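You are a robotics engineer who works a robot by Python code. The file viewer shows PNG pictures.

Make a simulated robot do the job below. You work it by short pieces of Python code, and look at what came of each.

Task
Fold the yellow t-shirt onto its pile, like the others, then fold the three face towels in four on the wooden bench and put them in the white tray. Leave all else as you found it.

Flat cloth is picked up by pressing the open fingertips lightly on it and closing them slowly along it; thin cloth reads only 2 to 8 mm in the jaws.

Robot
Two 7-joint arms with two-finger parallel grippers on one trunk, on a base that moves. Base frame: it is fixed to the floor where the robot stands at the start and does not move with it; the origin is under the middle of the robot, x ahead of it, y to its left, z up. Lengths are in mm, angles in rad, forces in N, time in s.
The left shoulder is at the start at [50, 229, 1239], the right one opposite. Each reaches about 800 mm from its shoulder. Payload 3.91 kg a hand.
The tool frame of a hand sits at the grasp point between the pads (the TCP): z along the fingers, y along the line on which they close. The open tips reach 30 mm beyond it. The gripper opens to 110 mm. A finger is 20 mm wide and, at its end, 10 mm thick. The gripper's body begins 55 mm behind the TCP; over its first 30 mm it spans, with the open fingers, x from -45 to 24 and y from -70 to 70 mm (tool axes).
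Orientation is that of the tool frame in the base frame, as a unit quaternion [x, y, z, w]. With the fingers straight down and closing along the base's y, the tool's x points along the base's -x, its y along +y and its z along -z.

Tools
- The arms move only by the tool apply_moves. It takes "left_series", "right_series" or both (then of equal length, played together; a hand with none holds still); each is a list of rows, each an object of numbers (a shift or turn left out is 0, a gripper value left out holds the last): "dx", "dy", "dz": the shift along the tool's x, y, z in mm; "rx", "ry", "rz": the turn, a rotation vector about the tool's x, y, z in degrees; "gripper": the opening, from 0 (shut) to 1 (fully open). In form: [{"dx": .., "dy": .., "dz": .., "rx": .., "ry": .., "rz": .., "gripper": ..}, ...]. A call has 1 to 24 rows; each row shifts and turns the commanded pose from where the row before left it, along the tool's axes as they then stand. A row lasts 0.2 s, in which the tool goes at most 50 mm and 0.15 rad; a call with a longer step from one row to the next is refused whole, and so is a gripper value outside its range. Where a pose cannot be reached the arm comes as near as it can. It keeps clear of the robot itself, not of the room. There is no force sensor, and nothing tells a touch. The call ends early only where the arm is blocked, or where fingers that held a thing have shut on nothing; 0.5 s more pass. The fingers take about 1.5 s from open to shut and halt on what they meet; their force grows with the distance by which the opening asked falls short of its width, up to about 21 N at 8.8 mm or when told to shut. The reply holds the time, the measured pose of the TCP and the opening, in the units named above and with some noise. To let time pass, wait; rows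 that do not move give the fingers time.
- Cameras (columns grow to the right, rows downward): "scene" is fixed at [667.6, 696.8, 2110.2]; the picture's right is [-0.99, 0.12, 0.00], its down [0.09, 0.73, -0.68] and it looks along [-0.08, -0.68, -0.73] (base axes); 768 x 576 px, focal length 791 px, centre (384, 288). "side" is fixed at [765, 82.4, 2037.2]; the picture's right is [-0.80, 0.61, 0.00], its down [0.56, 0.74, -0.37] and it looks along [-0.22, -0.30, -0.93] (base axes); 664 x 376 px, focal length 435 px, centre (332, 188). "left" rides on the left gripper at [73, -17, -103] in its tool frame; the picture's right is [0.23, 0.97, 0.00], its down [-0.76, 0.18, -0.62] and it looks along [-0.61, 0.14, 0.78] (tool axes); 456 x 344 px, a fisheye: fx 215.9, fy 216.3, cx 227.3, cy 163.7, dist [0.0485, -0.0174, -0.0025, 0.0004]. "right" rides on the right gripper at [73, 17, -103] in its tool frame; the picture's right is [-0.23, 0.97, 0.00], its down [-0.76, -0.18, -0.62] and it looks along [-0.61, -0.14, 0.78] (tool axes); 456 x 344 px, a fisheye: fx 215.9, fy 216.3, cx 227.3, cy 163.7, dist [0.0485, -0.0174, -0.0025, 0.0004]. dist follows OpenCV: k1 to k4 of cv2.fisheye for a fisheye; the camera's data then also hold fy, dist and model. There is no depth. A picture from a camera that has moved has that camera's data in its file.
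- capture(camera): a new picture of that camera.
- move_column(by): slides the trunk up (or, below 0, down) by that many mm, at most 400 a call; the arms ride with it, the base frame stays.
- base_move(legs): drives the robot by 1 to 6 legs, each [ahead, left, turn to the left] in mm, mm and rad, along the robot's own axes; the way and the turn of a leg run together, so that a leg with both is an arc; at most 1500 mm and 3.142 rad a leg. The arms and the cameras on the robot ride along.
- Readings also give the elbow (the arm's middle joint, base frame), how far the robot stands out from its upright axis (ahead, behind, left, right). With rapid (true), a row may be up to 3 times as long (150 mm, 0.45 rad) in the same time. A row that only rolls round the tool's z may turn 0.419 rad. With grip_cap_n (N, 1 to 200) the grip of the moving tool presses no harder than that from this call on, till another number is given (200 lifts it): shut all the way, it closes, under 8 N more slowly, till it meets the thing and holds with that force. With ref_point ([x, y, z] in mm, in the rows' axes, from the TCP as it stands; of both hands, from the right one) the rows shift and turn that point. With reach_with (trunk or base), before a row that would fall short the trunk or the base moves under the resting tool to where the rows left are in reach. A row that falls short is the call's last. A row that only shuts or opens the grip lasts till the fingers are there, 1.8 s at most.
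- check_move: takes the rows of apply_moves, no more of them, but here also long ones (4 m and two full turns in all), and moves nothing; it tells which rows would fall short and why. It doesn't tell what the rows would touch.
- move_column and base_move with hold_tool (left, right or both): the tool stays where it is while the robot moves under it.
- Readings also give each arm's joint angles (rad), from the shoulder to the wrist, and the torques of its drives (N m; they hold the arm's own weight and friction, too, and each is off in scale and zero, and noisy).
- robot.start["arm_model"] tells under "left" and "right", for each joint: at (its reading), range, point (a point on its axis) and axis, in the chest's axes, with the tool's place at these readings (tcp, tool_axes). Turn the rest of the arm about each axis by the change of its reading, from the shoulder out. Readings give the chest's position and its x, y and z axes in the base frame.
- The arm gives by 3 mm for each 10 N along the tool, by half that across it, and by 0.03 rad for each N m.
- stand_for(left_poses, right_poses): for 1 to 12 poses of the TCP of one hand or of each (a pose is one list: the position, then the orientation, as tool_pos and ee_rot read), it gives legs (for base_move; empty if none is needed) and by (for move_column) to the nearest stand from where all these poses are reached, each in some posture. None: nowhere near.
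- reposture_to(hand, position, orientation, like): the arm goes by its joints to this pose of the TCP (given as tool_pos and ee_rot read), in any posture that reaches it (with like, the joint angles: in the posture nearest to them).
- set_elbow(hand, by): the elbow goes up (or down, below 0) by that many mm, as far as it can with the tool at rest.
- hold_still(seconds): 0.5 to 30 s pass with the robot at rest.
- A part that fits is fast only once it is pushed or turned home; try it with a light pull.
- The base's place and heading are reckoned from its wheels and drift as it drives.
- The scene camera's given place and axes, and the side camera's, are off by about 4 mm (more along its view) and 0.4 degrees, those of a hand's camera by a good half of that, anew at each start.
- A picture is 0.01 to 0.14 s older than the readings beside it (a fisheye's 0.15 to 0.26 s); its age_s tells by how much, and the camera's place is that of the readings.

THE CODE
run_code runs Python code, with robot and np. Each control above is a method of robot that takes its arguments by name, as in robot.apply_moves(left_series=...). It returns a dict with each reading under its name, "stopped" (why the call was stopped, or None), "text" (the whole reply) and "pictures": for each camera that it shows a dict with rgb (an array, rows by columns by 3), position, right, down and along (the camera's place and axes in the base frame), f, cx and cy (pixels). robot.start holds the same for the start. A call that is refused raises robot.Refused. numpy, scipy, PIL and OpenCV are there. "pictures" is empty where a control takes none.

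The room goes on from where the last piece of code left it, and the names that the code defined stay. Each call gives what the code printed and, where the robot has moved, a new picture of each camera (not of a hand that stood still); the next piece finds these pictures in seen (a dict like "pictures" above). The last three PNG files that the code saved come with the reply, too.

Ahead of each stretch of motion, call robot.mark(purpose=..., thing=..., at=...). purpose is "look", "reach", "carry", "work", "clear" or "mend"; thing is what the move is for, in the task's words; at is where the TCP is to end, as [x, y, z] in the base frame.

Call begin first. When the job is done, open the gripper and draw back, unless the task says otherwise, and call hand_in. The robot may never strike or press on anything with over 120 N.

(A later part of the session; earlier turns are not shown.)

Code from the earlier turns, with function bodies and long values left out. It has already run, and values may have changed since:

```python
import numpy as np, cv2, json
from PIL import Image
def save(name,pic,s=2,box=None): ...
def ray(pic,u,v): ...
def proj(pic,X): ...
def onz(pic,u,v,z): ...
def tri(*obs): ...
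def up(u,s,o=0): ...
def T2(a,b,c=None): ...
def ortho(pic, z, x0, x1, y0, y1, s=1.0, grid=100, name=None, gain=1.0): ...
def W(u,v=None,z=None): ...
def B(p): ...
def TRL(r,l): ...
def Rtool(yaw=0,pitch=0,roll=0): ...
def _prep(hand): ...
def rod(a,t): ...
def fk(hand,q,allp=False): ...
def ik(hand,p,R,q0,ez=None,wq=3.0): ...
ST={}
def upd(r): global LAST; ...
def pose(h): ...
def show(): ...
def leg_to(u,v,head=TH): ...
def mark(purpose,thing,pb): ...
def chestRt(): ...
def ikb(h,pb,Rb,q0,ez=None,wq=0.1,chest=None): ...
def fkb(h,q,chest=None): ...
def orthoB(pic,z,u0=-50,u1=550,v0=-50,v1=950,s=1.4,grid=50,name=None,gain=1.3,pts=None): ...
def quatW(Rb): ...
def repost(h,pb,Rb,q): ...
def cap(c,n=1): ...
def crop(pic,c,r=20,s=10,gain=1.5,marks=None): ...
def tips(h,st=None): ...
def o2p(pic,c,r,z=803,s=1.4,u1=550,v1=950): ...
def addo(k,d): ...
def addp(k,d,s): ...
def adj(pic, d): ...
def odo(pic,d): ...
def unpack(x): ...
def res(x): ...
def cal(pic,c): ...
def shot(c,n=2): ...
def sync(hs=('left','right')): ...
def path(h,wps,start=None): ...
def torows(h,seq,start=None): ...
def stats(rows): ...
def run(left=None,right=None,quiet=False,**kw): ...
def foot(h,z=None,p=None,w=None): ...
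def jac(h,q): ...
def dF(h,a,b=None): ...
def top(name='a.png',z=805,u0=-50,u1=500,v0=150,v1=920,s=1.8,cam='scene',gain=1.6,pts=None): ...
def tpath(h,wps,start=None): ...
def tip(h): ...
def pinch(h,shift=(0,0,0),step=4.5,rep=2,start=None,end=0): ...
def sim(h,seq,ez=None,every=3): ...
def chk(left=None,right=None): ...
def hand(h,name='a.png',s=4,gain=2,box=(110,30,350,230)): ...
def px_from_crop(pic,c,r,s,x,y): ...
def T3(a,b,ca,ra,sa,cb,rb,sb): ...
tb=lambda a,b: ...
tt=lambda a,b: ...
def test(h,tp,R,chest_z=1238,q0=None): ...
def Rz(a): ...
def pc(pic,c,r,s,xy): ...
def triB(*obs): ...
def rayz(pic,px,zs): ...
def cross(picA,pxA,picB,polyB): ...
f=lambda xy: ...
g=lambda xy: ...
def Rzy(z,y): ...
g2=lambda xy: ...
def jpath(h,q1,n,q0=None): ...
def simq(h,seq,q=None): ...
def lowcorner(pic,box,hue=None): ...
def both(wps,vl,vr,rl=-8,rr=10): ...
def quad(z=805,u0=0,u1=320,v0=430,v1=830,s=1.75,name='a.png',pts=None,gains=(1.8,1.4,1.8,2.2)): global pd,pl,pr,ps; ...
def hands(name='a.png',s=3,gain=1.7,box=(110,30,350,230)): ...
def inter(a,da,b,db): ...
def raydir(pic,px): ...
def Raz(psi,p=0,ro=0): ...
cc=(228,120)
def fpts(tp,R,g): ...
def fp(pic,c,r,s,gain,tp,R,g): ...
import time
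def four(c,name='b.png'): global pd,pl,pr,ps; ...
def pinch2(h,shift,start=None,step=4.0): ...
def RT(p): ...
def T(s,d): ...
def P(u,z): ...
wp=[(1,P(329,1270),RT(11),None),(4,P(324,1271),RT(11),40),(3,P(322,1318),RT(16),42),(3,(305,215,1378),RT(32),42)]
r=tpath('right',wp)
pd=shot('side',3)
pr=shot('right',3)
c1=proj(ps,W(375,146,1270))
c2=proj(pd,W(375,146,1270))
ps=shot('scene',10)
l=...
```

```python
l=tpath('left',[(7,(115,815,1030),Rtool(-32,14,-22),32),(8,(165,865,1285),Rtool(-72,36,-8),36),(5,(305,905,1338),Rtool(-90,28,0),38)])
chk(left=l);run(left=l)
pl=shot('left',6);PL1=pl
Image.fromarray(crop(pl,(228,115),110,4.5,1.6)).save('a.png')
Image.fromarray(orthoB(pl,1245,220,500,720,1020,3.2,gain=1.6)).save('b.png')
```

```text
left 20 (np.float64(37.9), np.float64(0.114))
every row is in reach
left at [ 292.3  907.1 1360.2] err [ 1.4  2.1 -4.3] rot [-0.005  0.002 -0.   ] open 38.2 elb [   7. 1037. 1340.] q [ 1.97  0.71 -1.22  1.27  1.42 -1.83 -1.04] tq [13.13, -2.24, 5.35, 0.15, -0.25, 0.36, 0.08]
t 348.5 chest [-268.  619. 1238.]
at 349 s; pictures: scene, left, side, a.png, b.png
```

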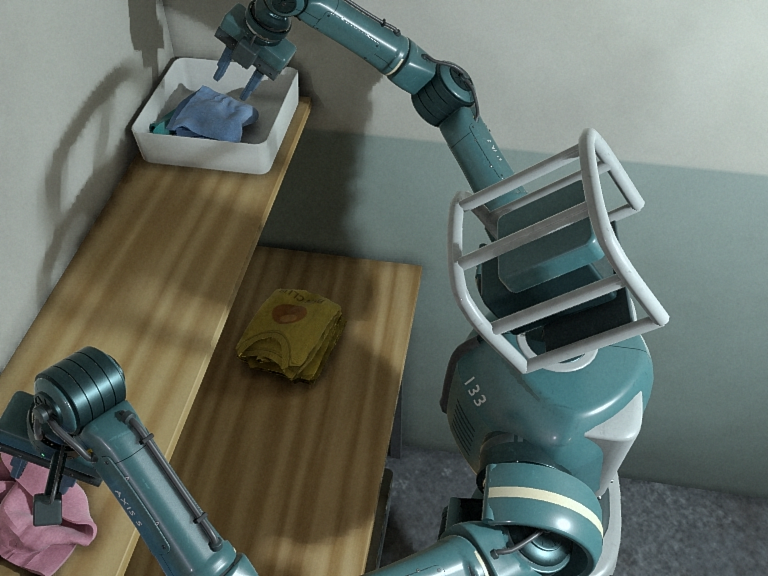

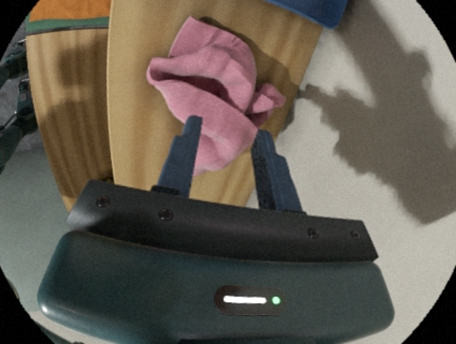

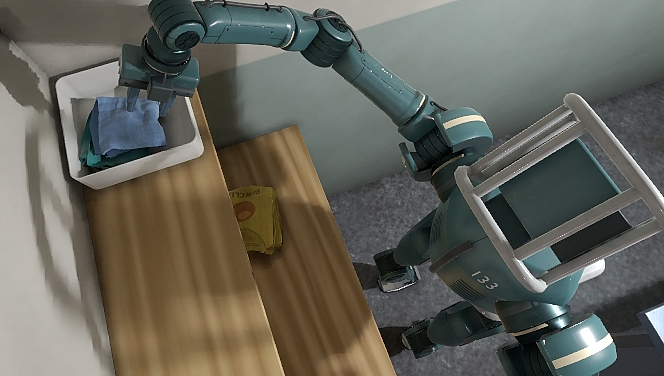

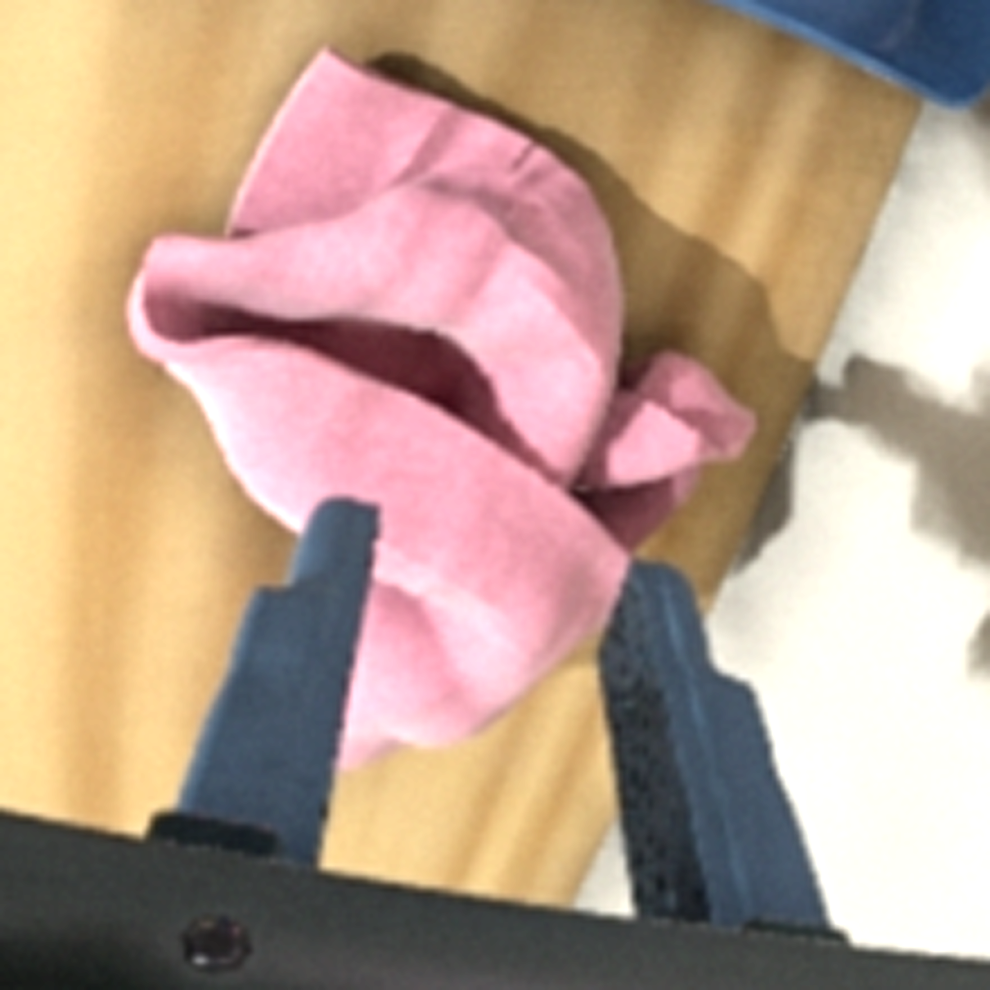

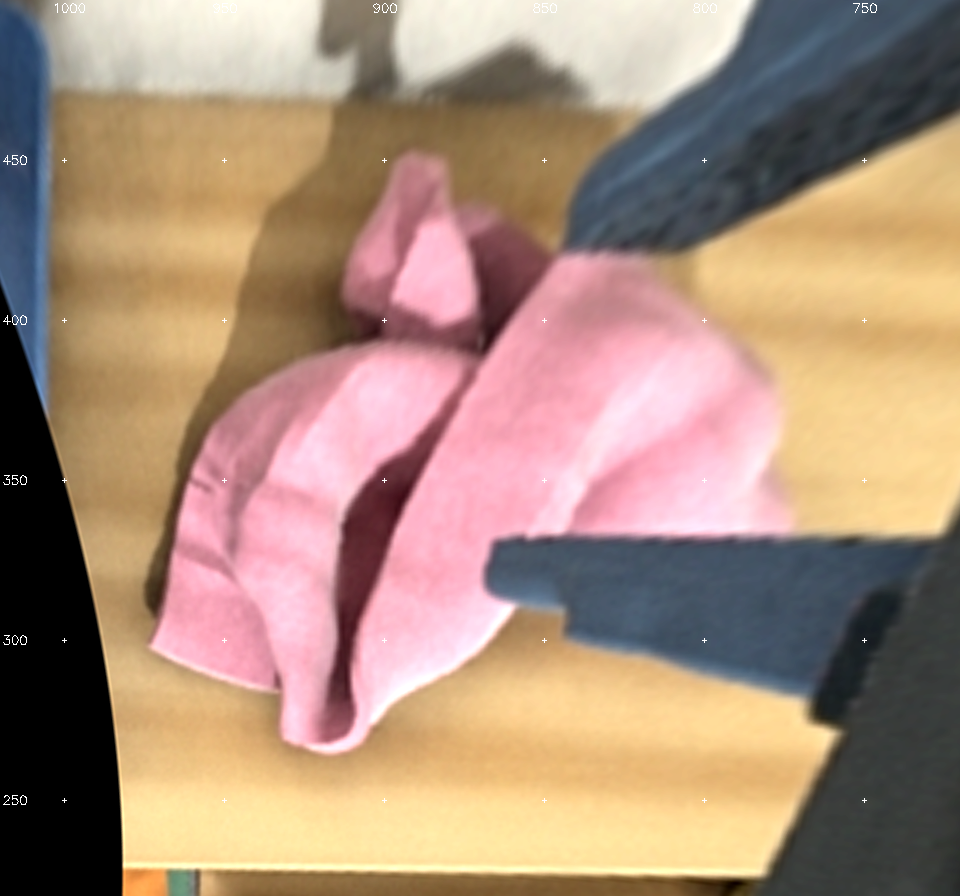

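```python
PS1=ps
cS=(62,492);cL=(228,115)
def T(s,l_): return triB(pc(PS1,cS,88,5.5,s),pc(PL1,cL,110,4.5,l_))
print('b',T((147,262),(630,556)))
print('loop',T((678,690),(128,305)))
print('loop low',T((632,778),(152,240)))
print('hem/ridge',T((560,775),(230,232)))
print('a ray',rayz(PL1,px_from_crop(PL1,cL,110,4.5,326,47),(1230,1235,1245)))
print('bin rim',[rayz(PL1,px_from_crop(PL1,cL,110,4.5,*q),(1230,1280,1330,1380)) for q in((715,2),(950,105))])
pr=shot('right',4)
Image.fromarray(np.hstack([cv2.resize(np.clip(p['rgb']*1.8,0,255).astype(np.uint8),None,fx=2,fy=2) for p in(PL1,pr)])).save('a.png')
```

```text
b (array([ 437.1,  831.8, 1226.7]), [1.5, 1.5])
loop (array([ 264.2,  918.1, 1248.1]), [0.3, 0.3])
loop low (array([ 271.7,  930.1, 1233.4]), [1.8, 1.8])
hem/ridge (array([ 290.8,  929.7, 1225.4]), [1.1, 1.1])
a ray [[303.0, 973.0, 1230.0], [302.0, 973.0, 1235.0], [298.0, 974.0, 1245.0]]
bin rim [[[400.0, 1007.0, 1230.0], [360.0, 1001.0, 1280.0], [321.0, 995.0, 1330.0], [281.0, 989.0, 1380.0]], [[504.0, 1008.0, 1230.0], [440.0, 1002.0, 1280.0], [376.0, 995.0, 1330.0], [312.0, 989.0, 1380.0]]]
at 349 s; pictures: a.png
```

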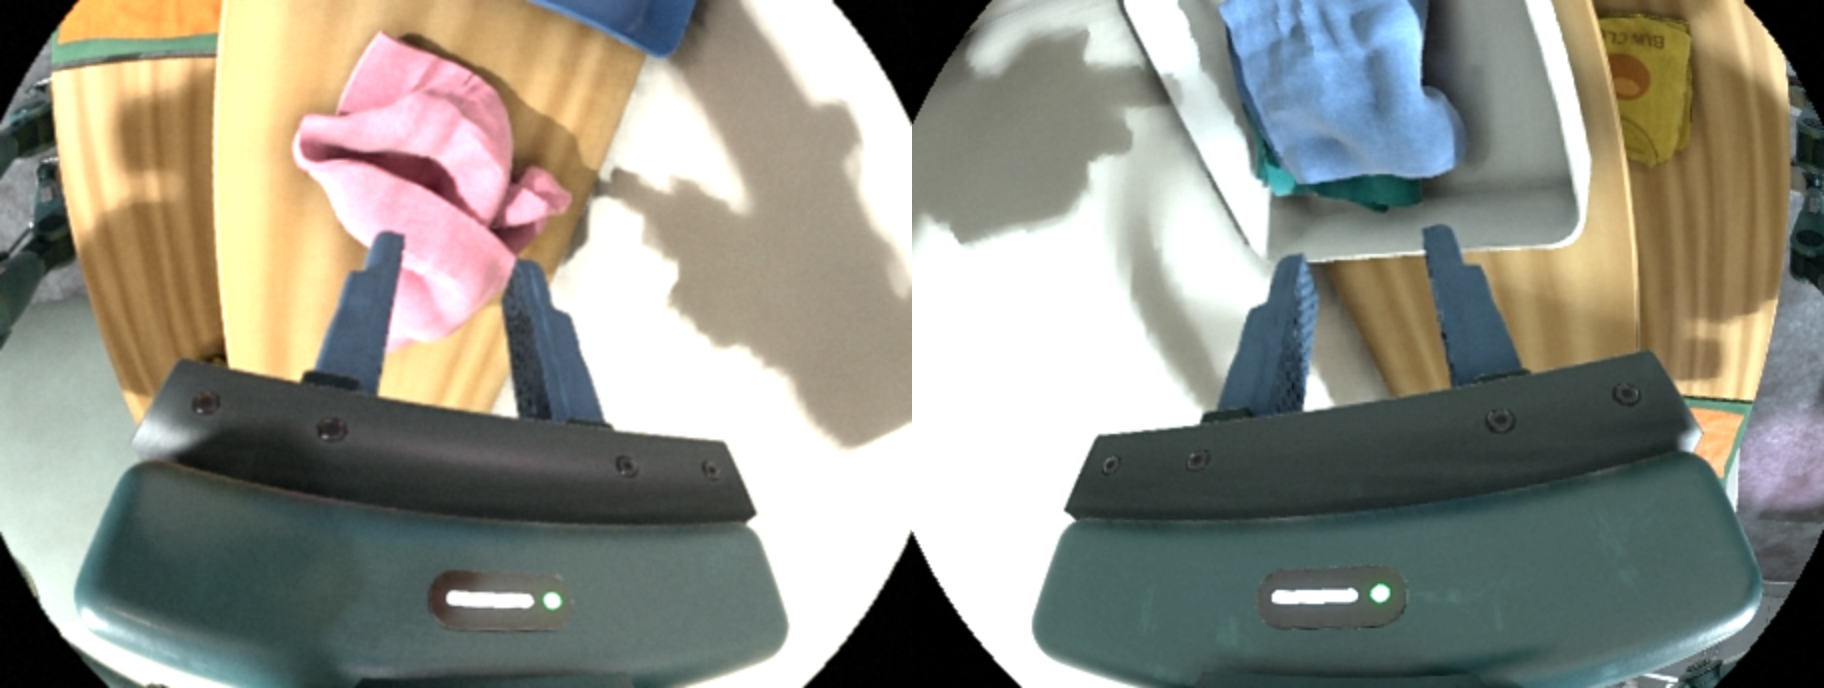

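```python
RL=Raz(-16,0,0)@np.linalg.inv(Rtool(0,0,0))@Rtool(-90,7,0)
print(RL.round(2))
tl=np.array([309,957.5,1231.])
l=tpath('left',[(6,tl+[-5,0,48],RL,32)]);chk(left=l);run(left=l)
pl=shot('left',6);PL2=pl
Image.fromarray(crop(pl,(228,105),100,5,1.6,proj(pl,[W(p) for p in fpts(tl,RL,30)]))).save('a.png')
```

```text
[[ 0.28  0.95  0.12]
 [ 0.96 -0.27 -0.03]
 [-0.    0.12 -0.99]]
left 6 (np.float64(13.0), np.float64(0.077))
every row is in reach
left at [ 301.9  960.5 1304.6] err [ 1.4  2.  -4.2] rot [-0.007 -0.     0.   ] open 32.2 elb [  24. 1014. 1341.] q [ 1.96  0.62 -1.36  0.86  1.54 -1.98 -1.59] tq [14.57, -2.73, 4.2, 0.89, -0.03, 0.19, 0.09]
t 350.4 chest [-268.  620. 1238.]
at 350 s; pictures: scene, left, side, a.png
```

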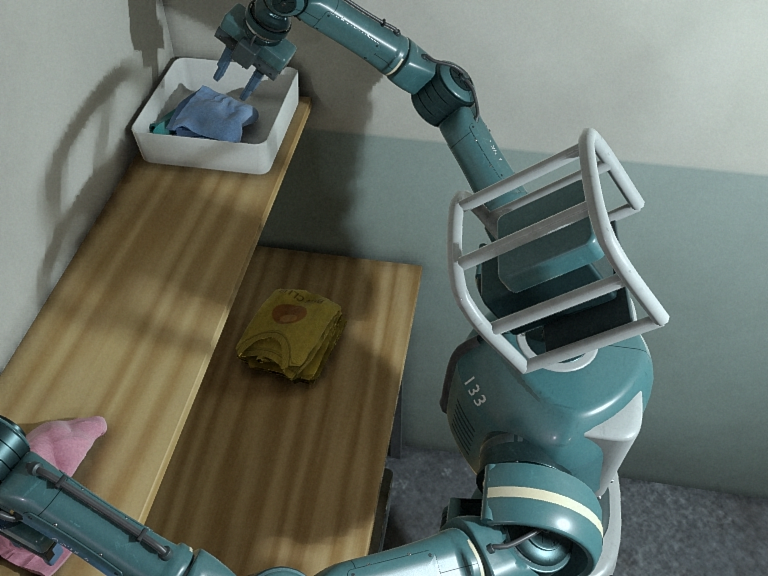

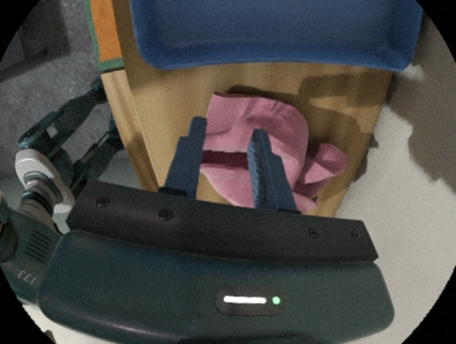

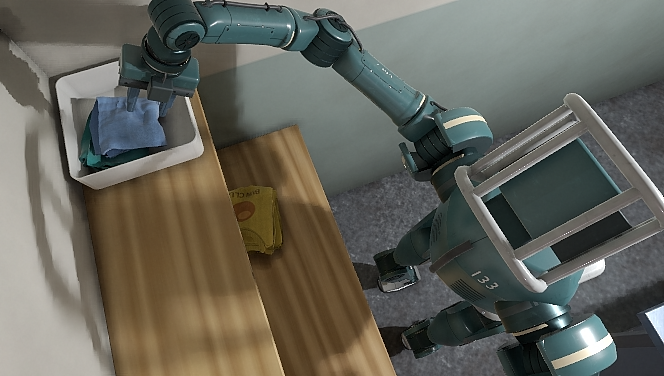

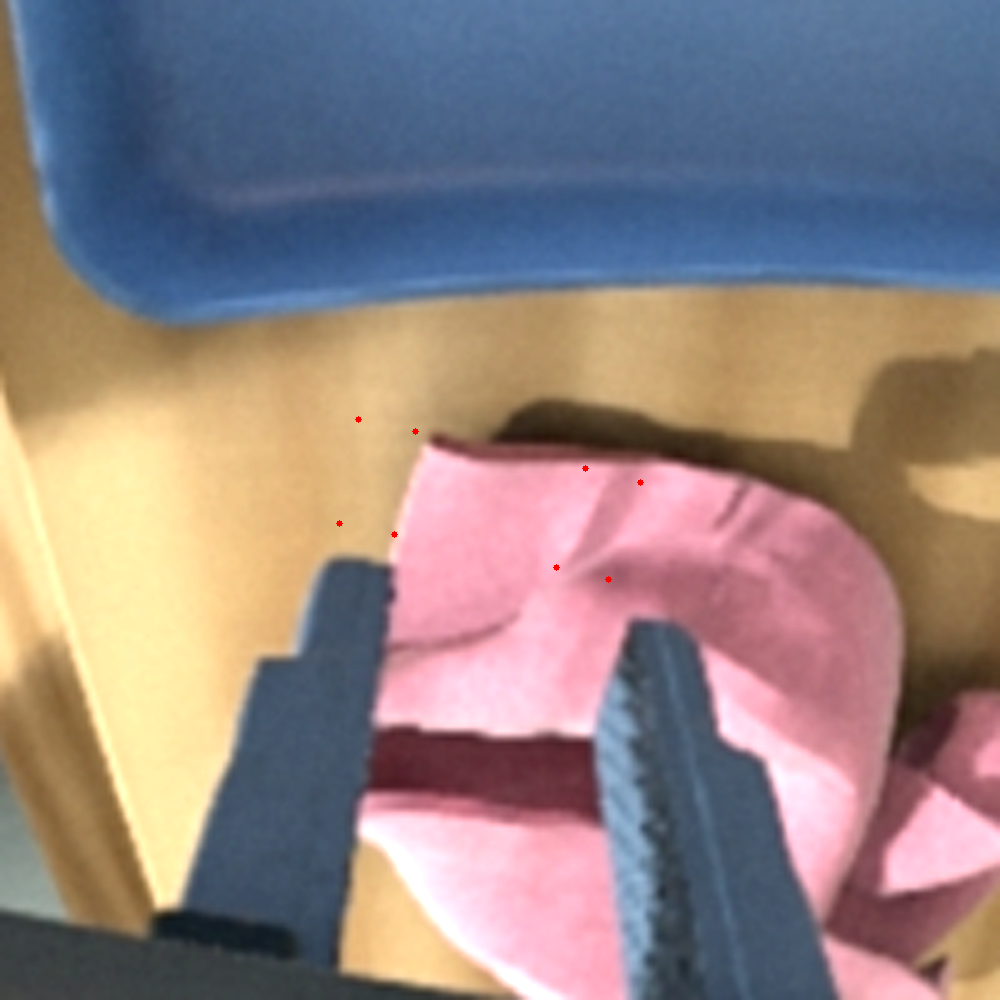

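```python
c2_=(228,105)
print('a',triB(pc(PL1,cL,110,4.5,(326,47)),pc(PL2,c2_,100,5,(428,443))))
print('crease',triB(pc(PL1,cL,110,4.5,(450,108)),pc(PL2,c2_,100,5,(628,462))))
print('crease2',triB(pc(PL1,cL,110,4.5,(540,147)),pc(PL2,c2_,100,5,(750,482))))
print('bin',triB(pc(PL1,cL,110,4.5,(960,105)),(PL2,403,69)))
print([rayz(PL2,px_from_crop(PL2,c2_,100,5,*q),(1230,1237)) for q in((428,443),(395,560),(628,462))])
print(tip('left'))
```

```text
a (array([ 299.2,  973.7, 1241.9]), [0.2, 0.2])
crease (array([ 333.4,  964.3, 1234.3]), [0.0, 0.0])
crease2 (array([ 355.5,  960. , 1238.1]), [1.0, 1.0])
bin (array([ 464. , 1004.8, 1264.7]), [0.4, 0.4])
[[[299.0, 969.0, 1230.0], [299.0, 972.0, 1237.0]], [[292.0, 947.0, 1230.0], [292.0, 951.0, 1237.0]], [[334.0, 962.0, 1230.0], [333.0, 965.0, 1237.0]]]
[ 305.4  959.3 1274.8]
at 350 s; pictures: none, as the robot has not moved
```

```python
A0=dict(ST);tl=np.array([305,956,1229.])
l=tpath('left',[(3,tl+[0,0,13],RL,32),(2,tl,RL,32)]);run(left=l);print(dF('left',A0),tip('left'))
pl=shot('left',3);Image.fromarray(crop(pl,cc,70,6,1.6)).save('a.png')
```

```text
left at [ 302.2  959.  1260.8] err [0.7 2.  2. ] rot [-0.005 -0.005  0.   ] open 31.4 elb [  15. 1036. 1322.] q [ 1.9   0.71 -1.43  1.01  1.6  -1.88 -1.52] tq [8.33, -3.3, 2.34, 0.56, 0.6, -0.39, 0.03]
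t 351.7 chest [-269.  619. 1238.]
[ 0.3  1.8 11.2] [ 305.9  957.8 1231. ]
at 352 s; pictures: scene, left, side, a.png
```

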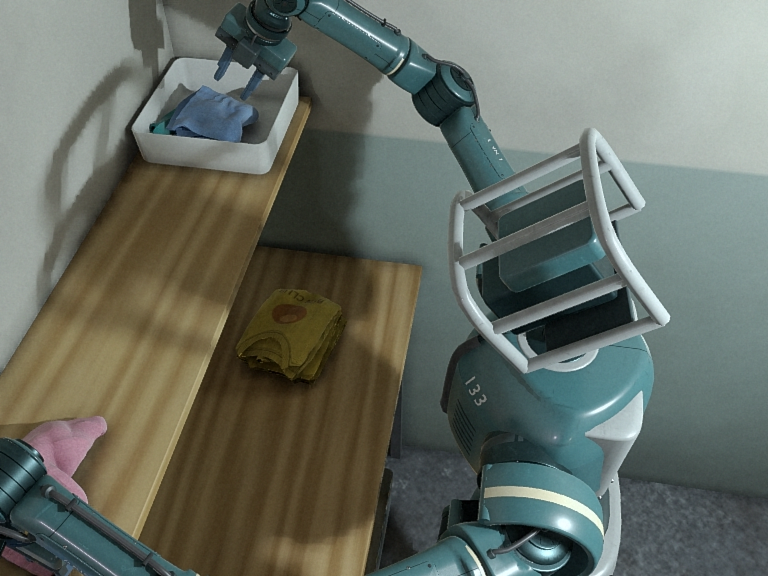

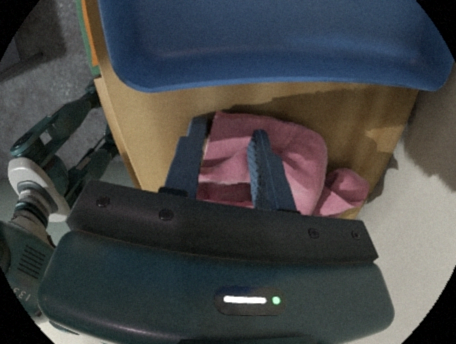

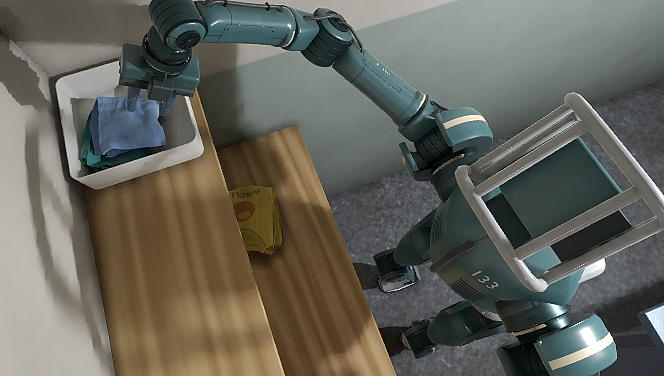

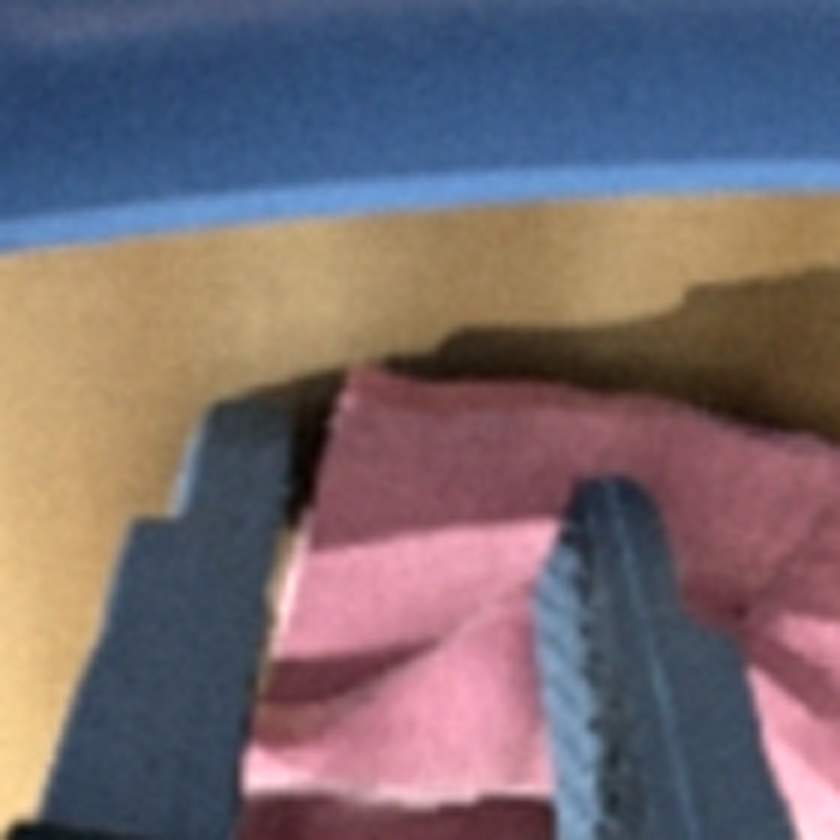

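```python
l=pinch2('left',(4,-1,0.5),step=3.5)
ok=run(left=l)
pl=shot('left',3);Image.fromarray(crop(pl,cc,70,6,1.6)).save('a.png')
if ok and ST['left_opening']>2:
    mark('carry','pink face towel',(100,730,1300))
    l=tpath('left',[(3,(296,945,1290),Rtool(-102,14,0),0),(5,(225,850,1350),Rtool(-95,34,-8),0)]);chk(left=l);run(left=l)
    pl=shot('left',3);ps=shot('scene',3)
    Image.fromarray(np.hstack([crop(pl,(228,130),110,4,1.6),crop(ps,(110,466),110,4,1.5)])).save('b.png')
```

```text
left at [ 305.1  957.4 1259.5] err [-0.4  1.4  0.2] rot [-0.011 -0.005 -0.002] open 6.7 elb [  18. 1032. 1321.] q [ 1.9   0.7  -1.43  0.99  1.6  -1.87 -1.53] tq [9.96, -2.57, 2.87, 0.37, 0.1, 0.08, 0.04]
t 358.8 chest [-269.  619. 1238.]
left 8 (np.float64(35.0), np.float64(0.082))
every row is in reach
left at [ 209.8  855.2 1370.8] err [ 1.5  1.8 -3.8] rot [-0.005  0.003 -0.002] open 6.2 elb [ -35. 1076. 1348.] q [ 2.08  0.88 -1.27  1.7   1.63 -1.72 -0.75] tq [10.06, -3.28, 5.6, -1.88, -0.25, 0.4, 0.01]
t 361.1 chest [-267.  619. 1239.]
at 361 s; pictures: scene, left, side, a.png, b.png
```

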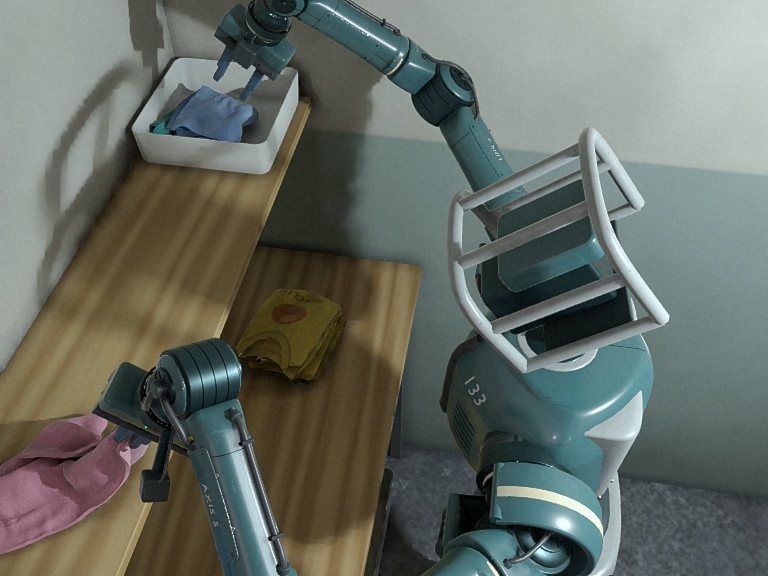

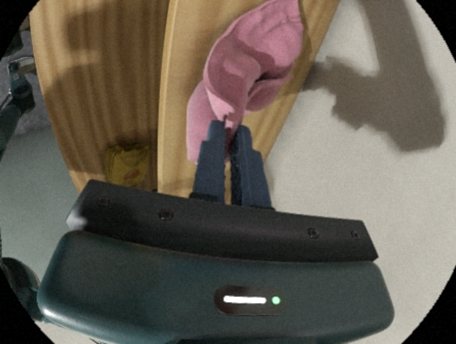

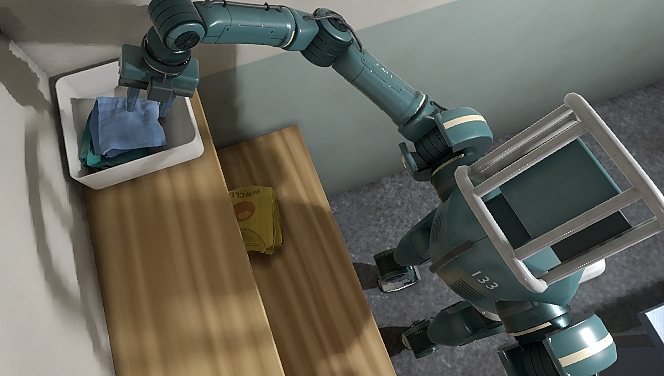

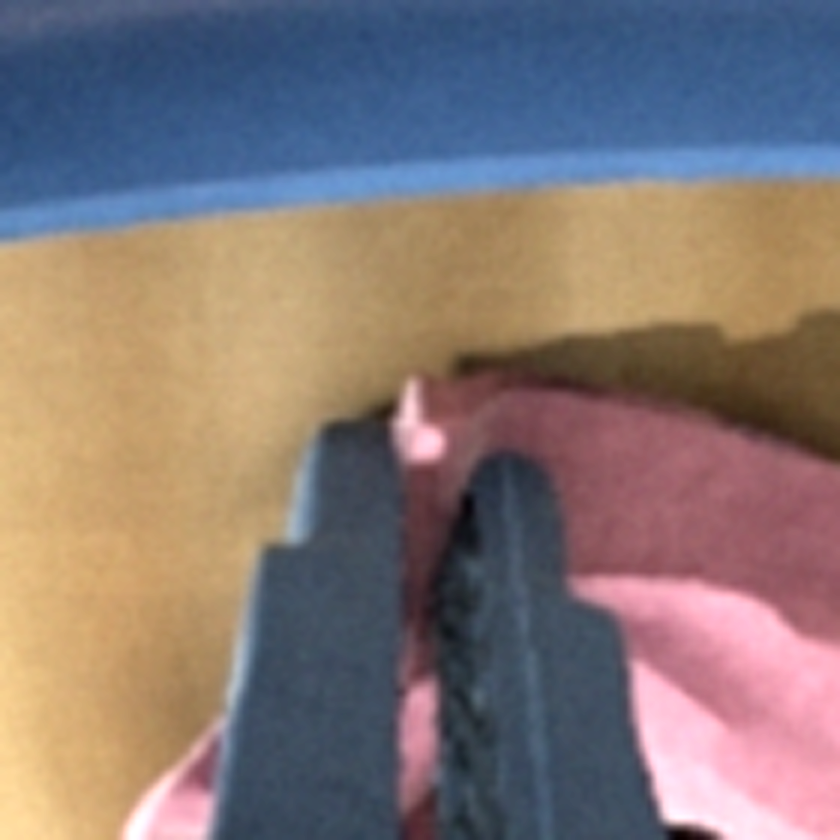

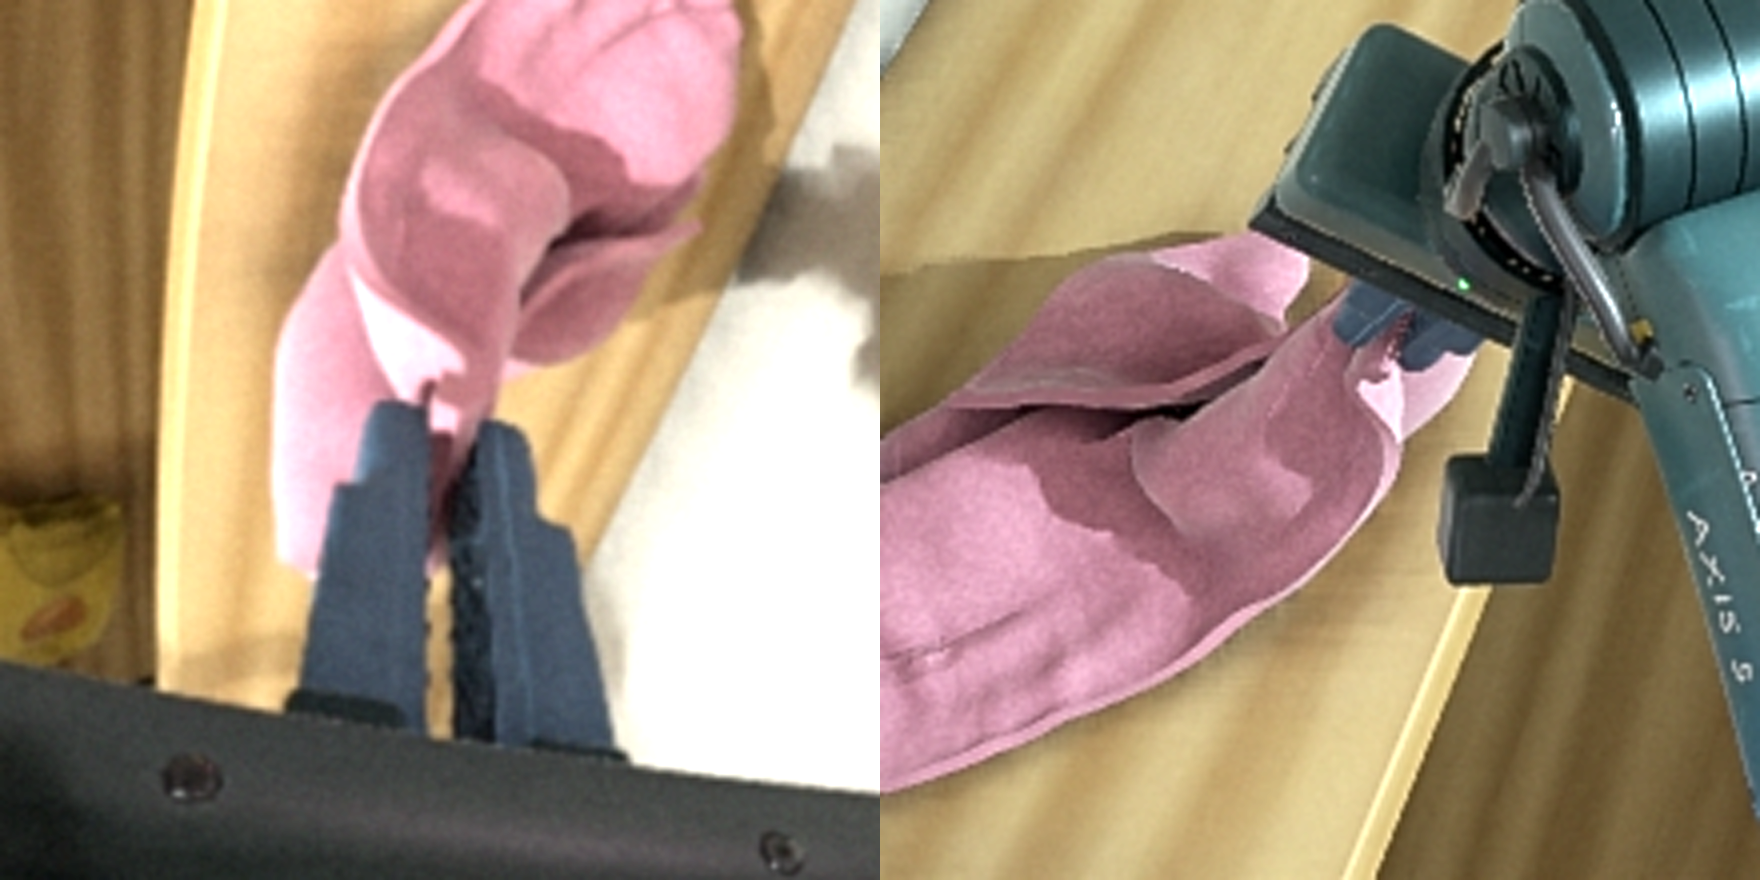

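```python
l=tpath('left',[(6,(150,745,1365),Rtool(-90,36,-12),0),(6,(88,700,1330),Rtool(-90,28,-10),0),(6,(95,725,1272),Rtool(-90,18,-8),0)])
r=tpath('right',[(5,(190,290,1345),Rtool(88,32,8),42),(7,(120,410,1160),Rtool(90,14,35),44),(6,(105,490,1035),Rtool(90,4,64),46)])
chk(left=l,right=r);_=sim('left',l,every=3);_=sim('right',r,every=2)
```

```text
left 18 (np.float64(26.2), np.float64(0.03))
right 18 (np.float64(36.7), np.float64(0.089))
every row is in reach
left 2 [ 2.14  0.78 -1.24  1.8   1.69 -1.74 -0.48] 0.0 elb [ -25. 1054. 1371.] wr [  60.  820. 1540.]
left 5 [ 2.19  0.72 -1.22  1.89  1.73 -1.74 -0.24] 0.0 elb [ -21. 1038. 1387.] wr [  21.  782. 1539.]
left 8 [ 2.22  0.64 -1.21  1.94  1.83 -1.77 -0.11] 0.0 elb [ -15. 1019. 1402.] wr [  -6.  750. 1536.]
left 11 [ 2.21  0.61 -1.21  1.99  1.89 -1.76 -0.03] 0.0 elb [  -9. 1010. 1403.] wr [ -15.  734. 1521.]
left 14 [ 2.16  0.62 -1.23  2.    1.92 -1.76 -0.05] 0.0 elb [  -3. 1015. 1390.] wr [   3.  737. 1504.]
left 17 [ 2.08  0.69 -1.26  2.03  1.93 -1.75 -0.11] 0.0 elb [  -2. 1032. 1367.] wr [  27.  754. 1479.]
right 1 [ 2.27  0.97 -1.52  1.38  1.61 -1.76 -1.03] 0.0 elb [ -72.  146. 1363.] wr [ 135.  246. 1558.]
right 3 [ 2.28  1.09 -1.48  1.62  1.72 -1.75 -0.9 ] 0.0 elb [ -96.  125. 1345.] wr [  90.  258. 1541.]
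right 5 [ 2.25  1.17 -1.46  1.77  1.84 -1.7  -0.8 ] 0.0 elb [-110.  113. 1329.] wr [  68.  266. 1517.]
right 7 [ 2.18  1.26 -1.47  1.94  1.95 -1.57 -0.7 ] 0.0 elb [-125.  101. 1305.] wr [  60.  273. 1467.]
right 9 [ 2.06  1.36 -1.53  2.1   2.   -1.38 -0.67] 0.0 elb [-141.   92. 1280.] wr [  60.  281. 1400.]
right 11 [ 1.93  1.4  -1.61  2.18  2.03 -1.18 -0.7 ] 0.0 elb [-148.   89. 1265.] wr [  67.  288. 1335.]
right 13 [ 1.79  1.42 -1.7   2.22  2.1  -0.94 -0.85] 0.0 elb [-152.   87. 1251.] wr [  72.  287. 1269.]
right 15 [ 1.62  1.39 -1.76  2.19  2.26 -0.75 -1.1 ] 0.0 elb [-143.   89. 1239.] wr [  79.  288. 1200.]
right 17 [ 1.39  1.31 -1.75  2.1   2.54 -0.65 -1.47] 0.0 elb [-120.   96. 1218.] wr [  90.  293. 1131.]
at 361 s; pictures: scene, side
```

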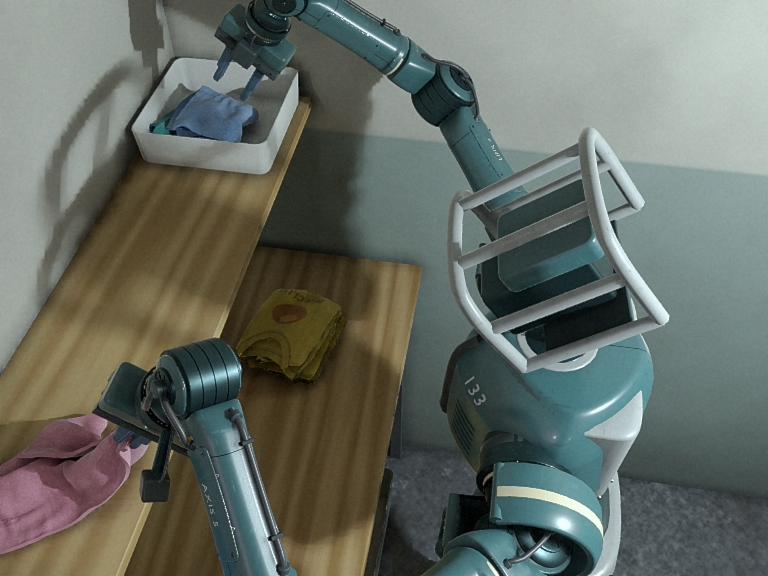

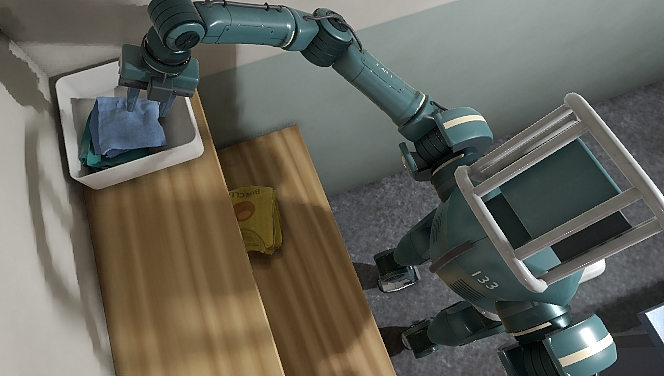

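```python
l=tpath('left',[(6,(190,800,1460),Rtool(-90,38,-24),0),(6,(112,755,1490),Rtool(-90,26,-34),0),(4,(92,745,1455),Rtool(-90,20,-34),0)])
r=tpath('right',[(6,(180,340,1350),Rtool(88,30,14),42),(10,(100,515,1215),Rtool(90,6,60),46)])
chk(left=l,right=r);_=sim('left',l,every=3);_=sim('right',r,every=2)
```

```text
left 16 (np.float64(25.4), np.float64(0.058))
right 16 (np.float64(32.6), np.float64(0.089))
every row is in reach
left 2 [ 2.18  0.78 -1.2   1.56  1.7  -1.75 -0.64] 0.0 elb [ -31. 1055. 1378.] wr [  83.  873. 1589.]
left 5 [ 2.23  0.75 -1.15  1.53  1.76 -1.73 -0.48] 0.0 elb [ -35. 1048. 1393.] wr [  55.  871. 1618.]
left 8 [ 2.28  0.71 -1.1   1.48  1.9  -1.78 -0.38] 0.0 elb [ -36. 1037. 1407.] wr [  34.  865. 1644.]
left 11 [ 2.29  0.7  -1.05  1.49  2.03 -1.79 -0.27] 0.0 elb [ -38. 1035. 1411.] wr [  16.  866. 1654.]
left 14 [ 2.26  0.72 -1.04  1.56  2.1  -1.78 -0.22] 0.0 elb [ -35. 1040. 1402.] wr [  14.  861. 1638.]
left 15 [ 2.23  0.74 -1.04  1.6   2.12 -1.76 -0.21] 0.0 elb [ -34. 1045. 1394.] wr [  17.  861. 1626.]
right 1 [ 2.27  0.94 -1.51  1.36  1.63 -1.76 -0.99] 0.0 elb [ -65.  152. 1367.] wr [ 141.  257. 1560.]
right 3 [ 2.27  1.03 -1.47  1.58  1.75 -1.75 -0.82] 0.0 elb [ -82.  136. 1355.] wr [  99.  276. 1550.]
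right 5 [ 2.26  1.08 -1.43  1.74  1.86 -1.69 -0.7 ] 0.0 elb [ -93.  126. 1346.] wr [  70.  294. 1535.]
right 7 [ 2.22  1.13 -1.4   1.83  2.   -1.6  -0.6 ] 0.0 elb [ -98.  119. 1333.] wr [  62.  297. 1515.]
right 9 [ 2.15  1.18 -1.39  1.94  2.12 -1.45 -0.55] 0.0 elb [-106.  111. 1316.] wr [  57.  301. 1483.]
right 11 [ 2.06  1.24 -1.41  2.05  2.21 -1.27 -0.54] 0.0 elb [-113.  104. 1298.] wr [  57.  307. 1440.]
right 13 [ 1.94  1.28 -1.44  2.15  2.29 -1.07 -0.59] 0.0 elb [-118.   99. 1280.] wr [  63.  315. 1387.]
right 15 [ 1.78  1.28 -1.49  2.2   2.38 -0.86 -0.74] 0.0 elb [-112.   99. 1263.] wr [  77.  326. 1324.]
at 361 s; pictures: scene, side
```

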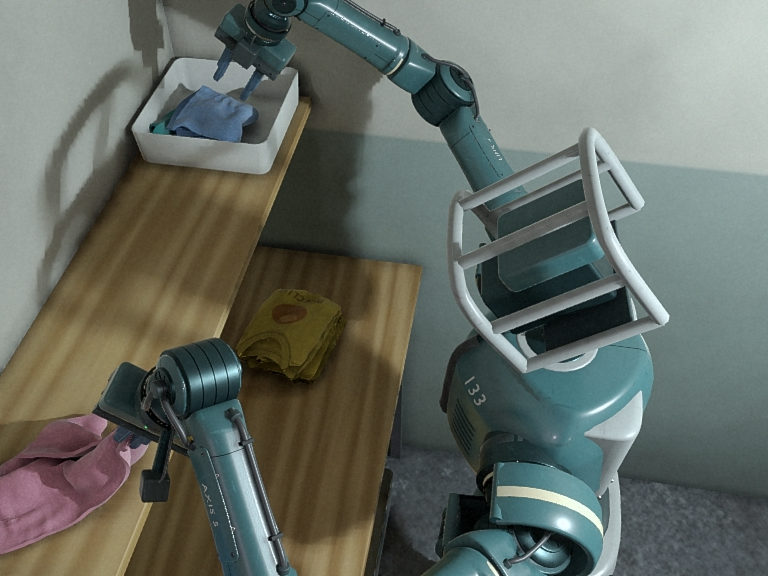

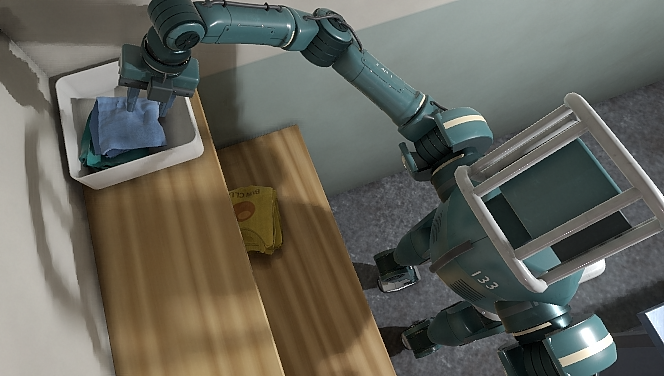

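```python
mark('carry','pink face towel',(83,762,1478))
run(left=l,right=r)
time.sleep(3)
pr=shot('right',2);ps=shot('scene',2);pd=shot('side',2);pl=shot('left',2);PR1=pr
Image.fromarray(np.hstack([cv2.resize(np.clip(p['rgb']*g,0,255).astype(np.uint8),None,fx=2,fy=2,interpolation=cv2.INTER_CUBIC) for p,g in((pl,1.5),(pr,1.8))])).save('a.png')
Image.fromarray(np.hstack([crop(ps,(215,465),110,4,1.5),crop(pd,(300,330),55,8,1.3)])).save('b.png')
```

```text
left at [  83.3  763.1 1475.5] err [ 1.5  2.4 -2.9] rot [-0.006  0.002  0.006] open 6.2 elb [ -33. 1047. 1390.] q [ 2.21  0.75 -1.03  1.61  2.11 -1.76 -0.21] tq [9.05, -2.39, 3.99, -2.44, -0.06, 0.59, 0.05]
right at [  96.7  489.6 1230.4] err [-0.2  0.5  0.5] rot [-0.    -0.006 -0.005] open 46.3 elb [-111.   99. 1260.] q [ 1.74  1.28 -1.44  2.2   2.35 -0.86 -0.72] tq [7.11, -1.33, 4.79, -1.49, 0.52, 0.63, -0.01]
t 365.1 chest [-268.  619. 1239.]
at 369 s; pictures: scene, right, left, side, a.png, b.png
```

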